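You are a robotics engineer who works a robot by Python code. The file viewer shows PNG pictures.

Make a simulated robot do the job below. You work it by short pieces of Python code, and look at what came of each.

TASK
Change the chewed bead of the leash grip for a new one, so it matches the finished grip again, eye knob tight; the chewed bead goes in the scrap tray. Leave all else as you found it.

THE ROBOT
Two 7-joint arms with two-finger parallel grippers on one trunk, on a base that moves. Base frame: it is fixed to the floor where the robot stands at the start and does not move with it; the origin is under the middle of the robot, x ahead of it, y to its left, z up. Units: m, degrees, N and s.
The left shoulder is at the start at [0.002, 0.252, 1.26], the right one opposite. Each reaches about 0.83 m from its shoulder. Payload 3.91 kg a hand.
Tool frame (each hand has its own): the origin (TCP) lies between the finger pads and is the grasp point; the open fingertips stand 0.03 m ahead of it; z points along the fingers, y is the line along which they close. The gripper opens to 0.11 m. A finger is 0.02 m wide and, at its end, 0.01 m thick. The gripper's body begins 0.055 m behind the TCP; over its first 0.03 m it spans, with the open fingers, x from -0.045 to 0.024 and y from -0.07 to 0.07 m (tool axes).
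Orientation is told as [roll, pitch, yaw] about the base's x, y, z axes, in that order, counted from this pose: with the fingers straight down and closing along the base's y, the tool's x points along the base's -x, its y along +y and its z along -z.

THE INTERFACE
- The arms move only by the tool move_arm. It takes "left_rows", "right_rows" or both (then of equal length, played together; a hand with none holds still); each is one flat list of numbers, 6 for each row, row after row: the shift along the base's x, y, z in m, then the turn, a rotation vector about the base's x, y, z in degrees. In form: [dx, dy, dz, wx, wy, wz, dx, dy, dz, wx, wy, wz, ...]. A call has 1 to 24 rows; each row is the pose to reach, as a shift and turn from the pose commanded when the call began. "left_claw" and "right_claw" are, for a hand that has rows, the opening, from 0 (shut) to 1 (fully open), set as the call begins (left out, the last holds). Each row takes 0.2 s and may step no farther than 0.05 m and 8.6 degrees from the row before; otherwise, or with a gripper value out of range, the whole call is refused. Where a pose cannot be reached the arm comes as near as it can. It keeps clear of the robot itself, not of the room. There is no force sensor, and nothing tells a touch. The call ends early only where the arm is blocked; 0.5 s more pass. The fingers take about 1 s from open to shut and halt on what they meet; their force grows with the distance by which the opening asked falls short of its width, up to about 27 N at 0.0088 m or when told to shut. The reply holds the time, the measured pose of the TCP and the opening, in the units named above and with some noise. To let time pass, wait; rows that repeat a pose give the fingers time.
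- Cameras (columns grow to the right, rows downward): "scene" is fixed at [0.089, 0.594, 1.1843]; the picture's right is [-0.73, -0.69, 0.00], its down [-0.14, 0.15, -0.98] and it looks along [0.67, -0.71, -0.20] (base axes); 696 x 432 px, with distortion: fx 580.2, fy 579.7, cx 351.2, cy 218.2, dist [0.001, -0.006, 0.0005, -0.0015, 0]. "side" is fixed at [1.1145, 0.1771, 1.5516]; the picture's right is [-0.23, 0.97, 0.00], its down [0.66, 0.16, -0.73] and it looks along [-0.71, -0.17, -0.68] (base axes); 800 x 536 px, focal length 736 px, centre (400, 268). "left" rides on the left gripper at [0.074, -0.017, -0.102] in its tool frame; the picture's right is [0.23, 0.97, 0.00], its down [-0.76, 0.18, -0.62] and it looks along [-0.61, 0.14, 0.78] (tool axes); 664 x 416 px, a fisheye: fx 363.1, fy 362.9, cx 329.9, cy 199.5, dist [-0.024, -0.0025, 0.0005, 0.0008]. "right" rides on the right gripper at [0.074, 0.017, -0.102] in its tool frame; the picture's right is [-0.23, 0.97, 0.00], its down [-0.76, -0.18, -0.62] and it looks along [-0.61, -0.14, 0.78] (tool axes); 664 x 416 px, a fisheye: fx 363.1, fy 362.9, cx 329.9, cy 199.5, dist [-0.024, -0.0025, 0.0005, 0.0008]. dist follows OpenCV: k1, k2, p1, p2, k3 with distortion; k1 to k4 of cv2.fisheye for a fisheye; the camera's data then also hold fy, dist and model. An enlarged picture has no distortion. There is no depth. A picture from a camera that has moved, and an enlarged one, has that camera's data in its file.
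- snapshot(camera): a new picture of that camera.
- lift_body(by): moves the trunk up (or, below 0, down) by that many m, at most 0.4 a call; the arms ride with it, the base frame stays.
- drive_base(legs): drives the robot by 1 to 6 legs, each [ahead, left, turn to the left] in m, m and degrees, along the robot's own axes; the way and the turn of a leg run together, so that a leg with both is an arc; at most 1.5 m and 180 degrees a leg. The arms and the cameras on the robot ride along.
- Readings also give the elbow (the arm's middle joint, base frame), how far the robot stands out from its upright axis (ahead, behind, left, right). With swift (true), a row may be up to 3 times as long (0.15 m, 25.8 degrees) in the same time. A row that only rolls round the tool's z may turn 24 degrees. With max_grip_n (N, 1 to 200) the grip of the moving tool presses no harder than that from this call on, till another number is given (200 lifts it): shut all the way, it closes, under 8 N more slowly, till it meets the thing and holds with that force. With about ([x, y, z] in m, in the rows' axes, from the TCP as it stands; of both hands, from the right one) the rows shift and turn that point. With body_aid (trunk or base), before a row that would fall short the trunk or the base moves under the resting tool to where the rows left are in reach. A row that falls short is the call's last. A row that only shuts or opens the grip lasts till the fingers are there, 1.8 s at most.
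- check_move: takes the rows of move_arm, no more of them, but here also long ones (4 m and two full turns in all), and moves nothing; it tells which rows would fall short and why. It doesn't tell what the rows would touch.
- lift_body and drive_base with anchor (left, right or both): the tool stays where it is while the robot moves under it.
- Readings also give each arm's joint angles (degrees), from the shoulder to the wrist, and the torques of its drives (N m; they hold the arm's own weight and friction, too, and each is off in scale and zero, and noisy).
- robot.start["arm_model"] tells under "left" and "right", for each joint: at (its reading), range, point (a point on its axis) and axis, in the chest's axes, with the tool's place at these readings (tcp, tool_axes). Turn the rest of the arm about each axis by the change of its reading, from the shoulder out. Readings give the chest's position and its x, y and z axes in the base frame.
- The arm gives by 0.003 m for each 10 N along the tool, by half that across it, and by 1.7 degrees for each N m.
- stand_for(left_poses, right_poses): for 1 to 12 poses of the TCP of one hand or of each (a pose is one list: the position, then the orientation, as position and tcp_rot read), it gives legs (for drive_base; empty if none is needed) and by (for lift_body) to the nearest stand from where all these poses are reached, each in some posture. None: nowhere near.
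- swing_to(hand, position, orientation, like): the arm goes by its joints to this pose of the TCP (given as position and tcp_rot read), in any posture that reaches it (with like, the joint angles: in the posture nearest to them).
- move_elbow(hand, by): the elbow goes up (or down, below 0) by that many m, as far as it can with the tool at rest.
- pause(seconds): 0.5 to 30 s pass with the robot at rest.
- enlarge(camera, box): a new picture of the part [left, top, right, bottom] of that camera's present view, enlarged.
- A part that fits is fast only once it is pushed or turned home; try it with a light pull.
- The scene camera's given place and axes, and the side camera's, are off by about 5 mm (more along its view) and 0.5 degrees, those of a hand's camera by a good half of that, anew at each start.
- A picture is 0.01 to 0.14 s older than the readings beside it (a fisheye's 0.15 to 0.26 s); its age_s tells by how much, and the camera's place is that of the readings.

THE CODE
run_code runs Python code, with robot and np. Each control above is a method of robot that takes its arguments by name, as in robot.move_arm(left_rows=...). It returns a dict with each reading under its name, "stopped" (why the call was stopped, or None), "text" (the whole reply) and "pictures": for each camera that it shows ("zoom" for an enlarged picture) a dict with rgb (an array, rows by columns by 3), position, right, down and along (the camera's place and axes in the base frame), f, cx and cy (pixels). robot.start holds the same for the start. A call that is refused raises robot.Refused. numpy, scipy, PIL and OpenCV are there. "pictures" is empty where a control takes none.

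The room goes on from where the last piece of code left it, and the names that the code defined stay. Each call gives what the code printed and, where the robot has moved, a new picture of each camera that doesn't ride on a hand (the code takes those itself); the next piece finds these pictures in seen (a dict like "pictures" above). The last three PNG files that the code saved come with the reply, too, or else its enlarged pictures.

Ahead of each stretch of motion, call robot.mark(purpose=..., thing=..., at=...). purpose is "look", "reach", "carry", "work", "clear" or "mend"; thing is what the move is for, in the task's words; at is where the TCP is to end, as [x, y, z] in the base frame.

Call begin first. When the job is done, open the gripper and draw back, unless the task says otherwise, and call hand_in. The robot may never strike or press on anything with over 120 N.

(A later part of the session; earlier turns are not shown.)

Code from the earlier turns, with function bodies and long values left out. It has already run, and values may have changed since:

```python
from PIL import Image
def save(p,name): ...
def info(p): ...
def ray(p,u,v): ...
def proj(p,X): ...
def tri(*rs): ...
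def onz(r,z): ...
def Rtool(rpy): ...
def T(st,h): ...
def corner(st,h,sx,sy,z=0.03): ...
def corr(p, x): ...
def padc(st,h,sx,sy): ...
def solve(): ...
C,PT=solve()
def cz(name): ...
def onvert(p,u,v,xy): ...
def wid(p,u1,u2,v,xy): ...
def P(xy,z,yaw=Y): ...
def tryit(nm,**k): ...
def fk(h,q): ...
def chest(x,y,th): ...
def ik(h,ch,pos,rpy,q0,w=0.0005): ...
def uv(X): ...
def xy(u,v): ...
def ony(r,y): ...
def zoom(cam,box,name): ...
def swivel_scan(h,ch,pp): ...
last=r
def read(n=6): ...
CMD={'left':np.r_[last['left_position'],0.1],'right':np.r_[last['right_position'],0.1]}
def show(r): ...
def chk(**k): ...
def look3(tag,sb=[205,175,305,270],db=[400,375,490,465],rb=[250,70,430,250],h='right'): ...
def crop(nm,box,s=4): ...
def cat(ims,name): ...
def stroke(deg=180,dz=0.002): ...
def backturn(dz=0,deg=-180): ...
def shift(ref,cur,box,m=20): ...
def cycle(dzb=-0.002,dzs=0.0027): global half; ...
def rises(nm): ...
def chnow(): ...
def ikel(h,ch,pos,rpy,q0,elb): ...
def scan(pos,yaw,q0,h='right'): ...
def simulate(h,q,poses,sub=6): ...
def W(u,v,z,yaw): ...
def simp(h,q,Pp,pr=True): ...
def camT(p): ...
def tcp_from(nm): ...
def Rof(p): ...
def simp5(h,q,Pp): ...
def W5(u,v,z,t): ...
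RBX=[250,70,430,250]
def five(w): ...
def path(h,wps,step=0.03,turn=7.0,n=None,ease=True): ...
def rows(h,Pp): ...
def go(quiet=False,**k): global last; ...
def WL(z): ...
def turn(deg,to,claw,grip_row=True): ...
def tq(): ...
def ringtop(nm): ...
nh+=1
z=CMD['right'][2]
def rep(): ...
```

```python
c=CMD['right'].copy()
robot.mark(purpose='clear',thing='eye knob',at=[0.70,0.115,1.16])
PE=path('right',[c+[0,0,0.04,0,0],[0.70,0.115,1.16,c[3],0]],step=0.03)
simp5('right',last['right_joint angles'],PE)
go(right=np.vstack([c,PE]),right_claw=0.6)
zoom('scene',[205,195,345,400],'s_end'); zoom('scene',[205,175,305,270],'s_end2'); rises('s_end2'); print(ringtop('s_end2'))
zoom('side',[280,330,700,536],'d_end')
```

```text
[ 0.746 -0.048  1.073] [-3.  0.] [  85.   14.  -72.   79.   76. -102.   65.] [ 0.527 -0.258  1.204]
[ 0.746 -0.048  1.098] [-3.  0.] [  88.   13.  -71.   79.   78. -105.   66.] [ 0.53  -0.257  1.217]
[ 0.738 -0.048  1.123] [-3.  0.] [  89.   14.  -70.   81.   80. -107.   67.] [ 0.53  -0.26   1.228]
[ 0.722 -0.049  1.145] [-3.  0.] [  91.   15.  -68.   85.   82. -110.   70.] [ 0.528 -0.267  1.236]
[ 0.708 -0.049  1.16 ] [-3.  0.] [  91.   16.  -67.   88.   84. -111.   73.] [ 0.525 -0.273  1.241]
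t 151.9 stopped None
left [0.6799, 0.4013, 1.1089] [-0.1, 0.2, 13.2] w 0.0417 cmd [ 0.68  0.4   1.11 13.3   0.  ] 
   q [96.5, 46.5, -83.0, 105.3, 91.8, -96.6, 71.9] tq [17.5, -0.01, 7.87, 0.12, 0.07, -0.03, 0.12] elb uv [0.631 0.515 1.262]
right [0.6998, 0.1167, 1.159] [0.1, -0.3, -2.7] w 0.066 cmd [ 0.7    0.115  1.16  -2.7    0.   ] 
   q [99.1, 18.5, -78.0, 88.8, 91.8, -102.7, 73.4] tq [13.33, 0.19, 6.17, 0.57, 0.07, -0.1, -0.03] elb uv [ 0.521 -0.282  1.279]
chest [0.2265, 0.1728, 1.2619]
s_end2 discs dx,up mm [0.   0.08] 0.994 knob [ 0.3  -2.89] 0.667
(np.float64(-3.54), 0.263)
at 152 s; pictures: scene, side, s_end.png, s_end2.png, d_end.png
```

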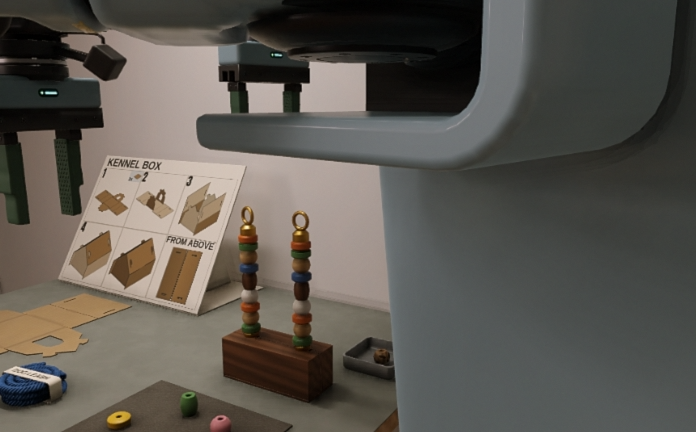

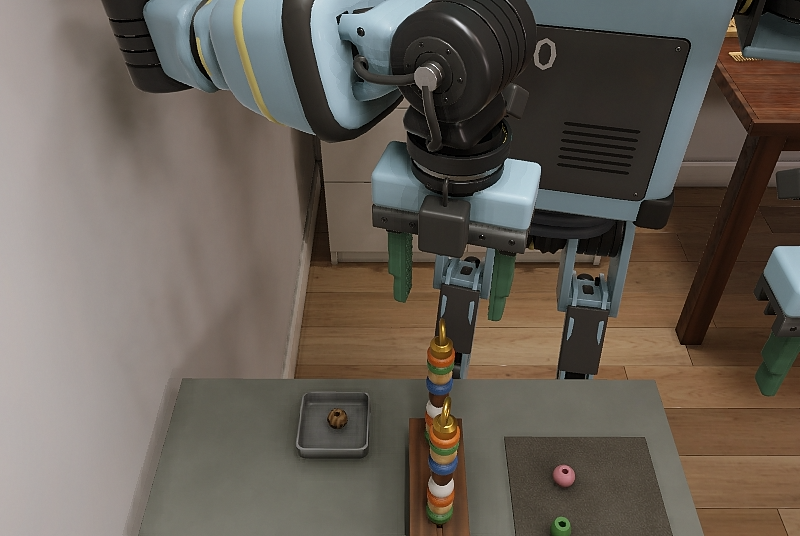

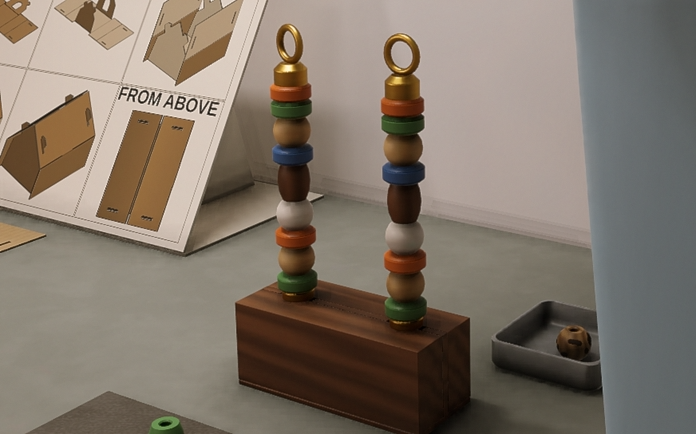

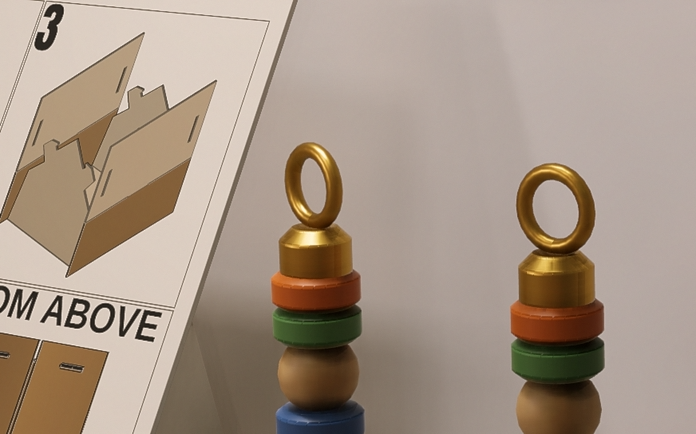

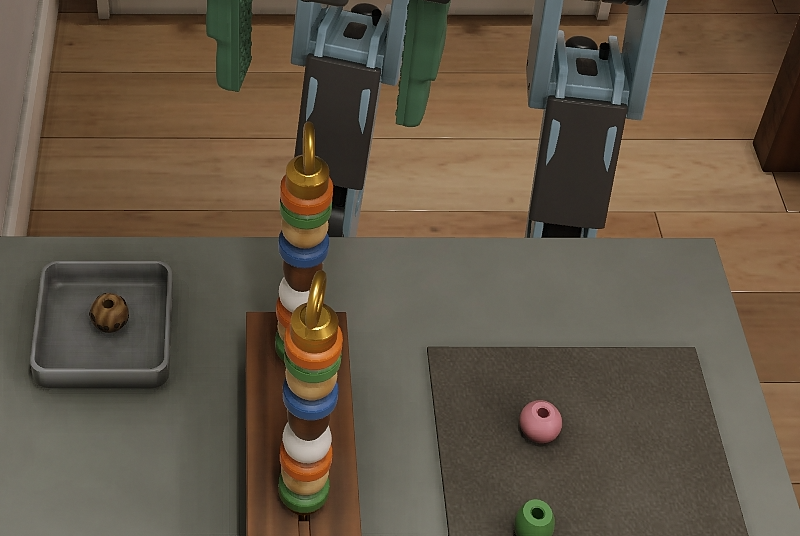

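```python
cat([crop(n,(260,130,370,430),3) for n in ('s_h2','s_end2')],'cmp.png')
p=cz('s_end')
for nm,(a,b) in dict(green1=((297,283),(406,309)),orange1=((296,237),(405,261)),blue=((293,155),(403,173)),green2=((291,108),(403,124)),orange2=((290,93),(402,106))).items():
    print(nm,onvert(p,*a,PT['far'])[2].round(4),onvert(p,*b,PT['near'])[2].round(4))
a=robot.start['pictures']['side']['rgb']; b=robot.snapshot(camera='side')['pictures']['side']['rgb']
cat([Image.fromarray(a).crop((280,310,680,536)),Image.fromarray(b).crop((280,310,680,536))],'cmp2.png')
```

```text
green1 0.8692 0.8702
orange1 0.902 0.9028
blue 0.9594 0.9612
green2 0.9916 0.9929
orange2 1.0017 1.0044
at 152 s; pictures: cmp.png, cmp2.png
```

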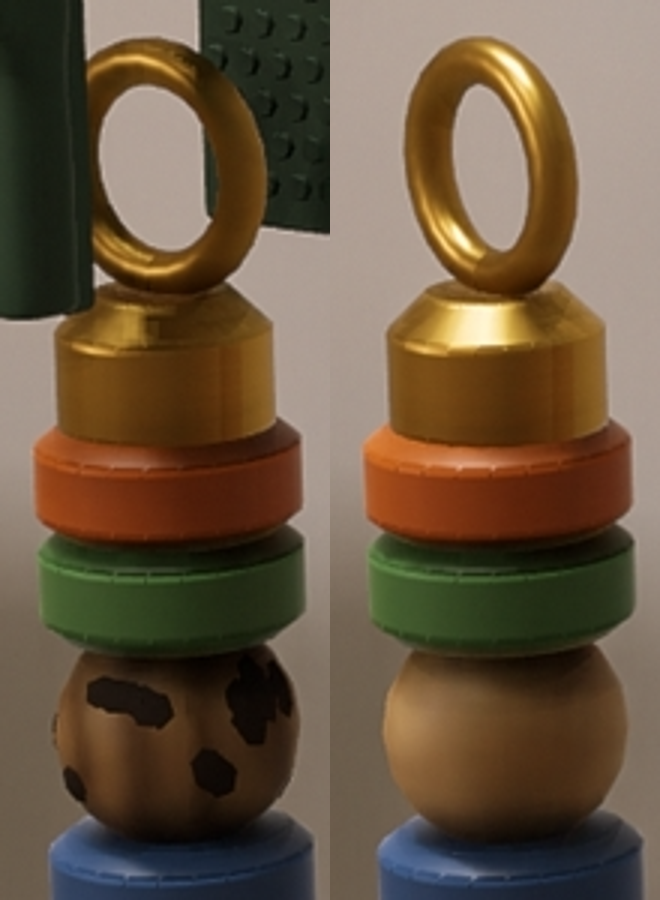

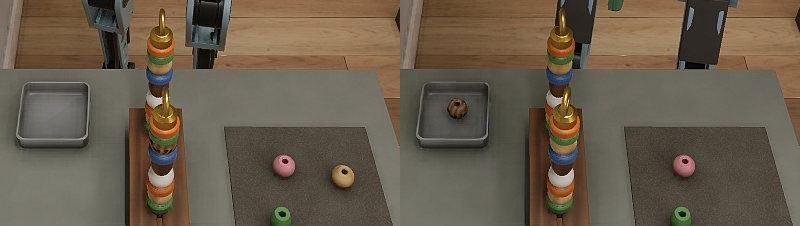

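Request:
hand_in()

```text
Handed in.
```

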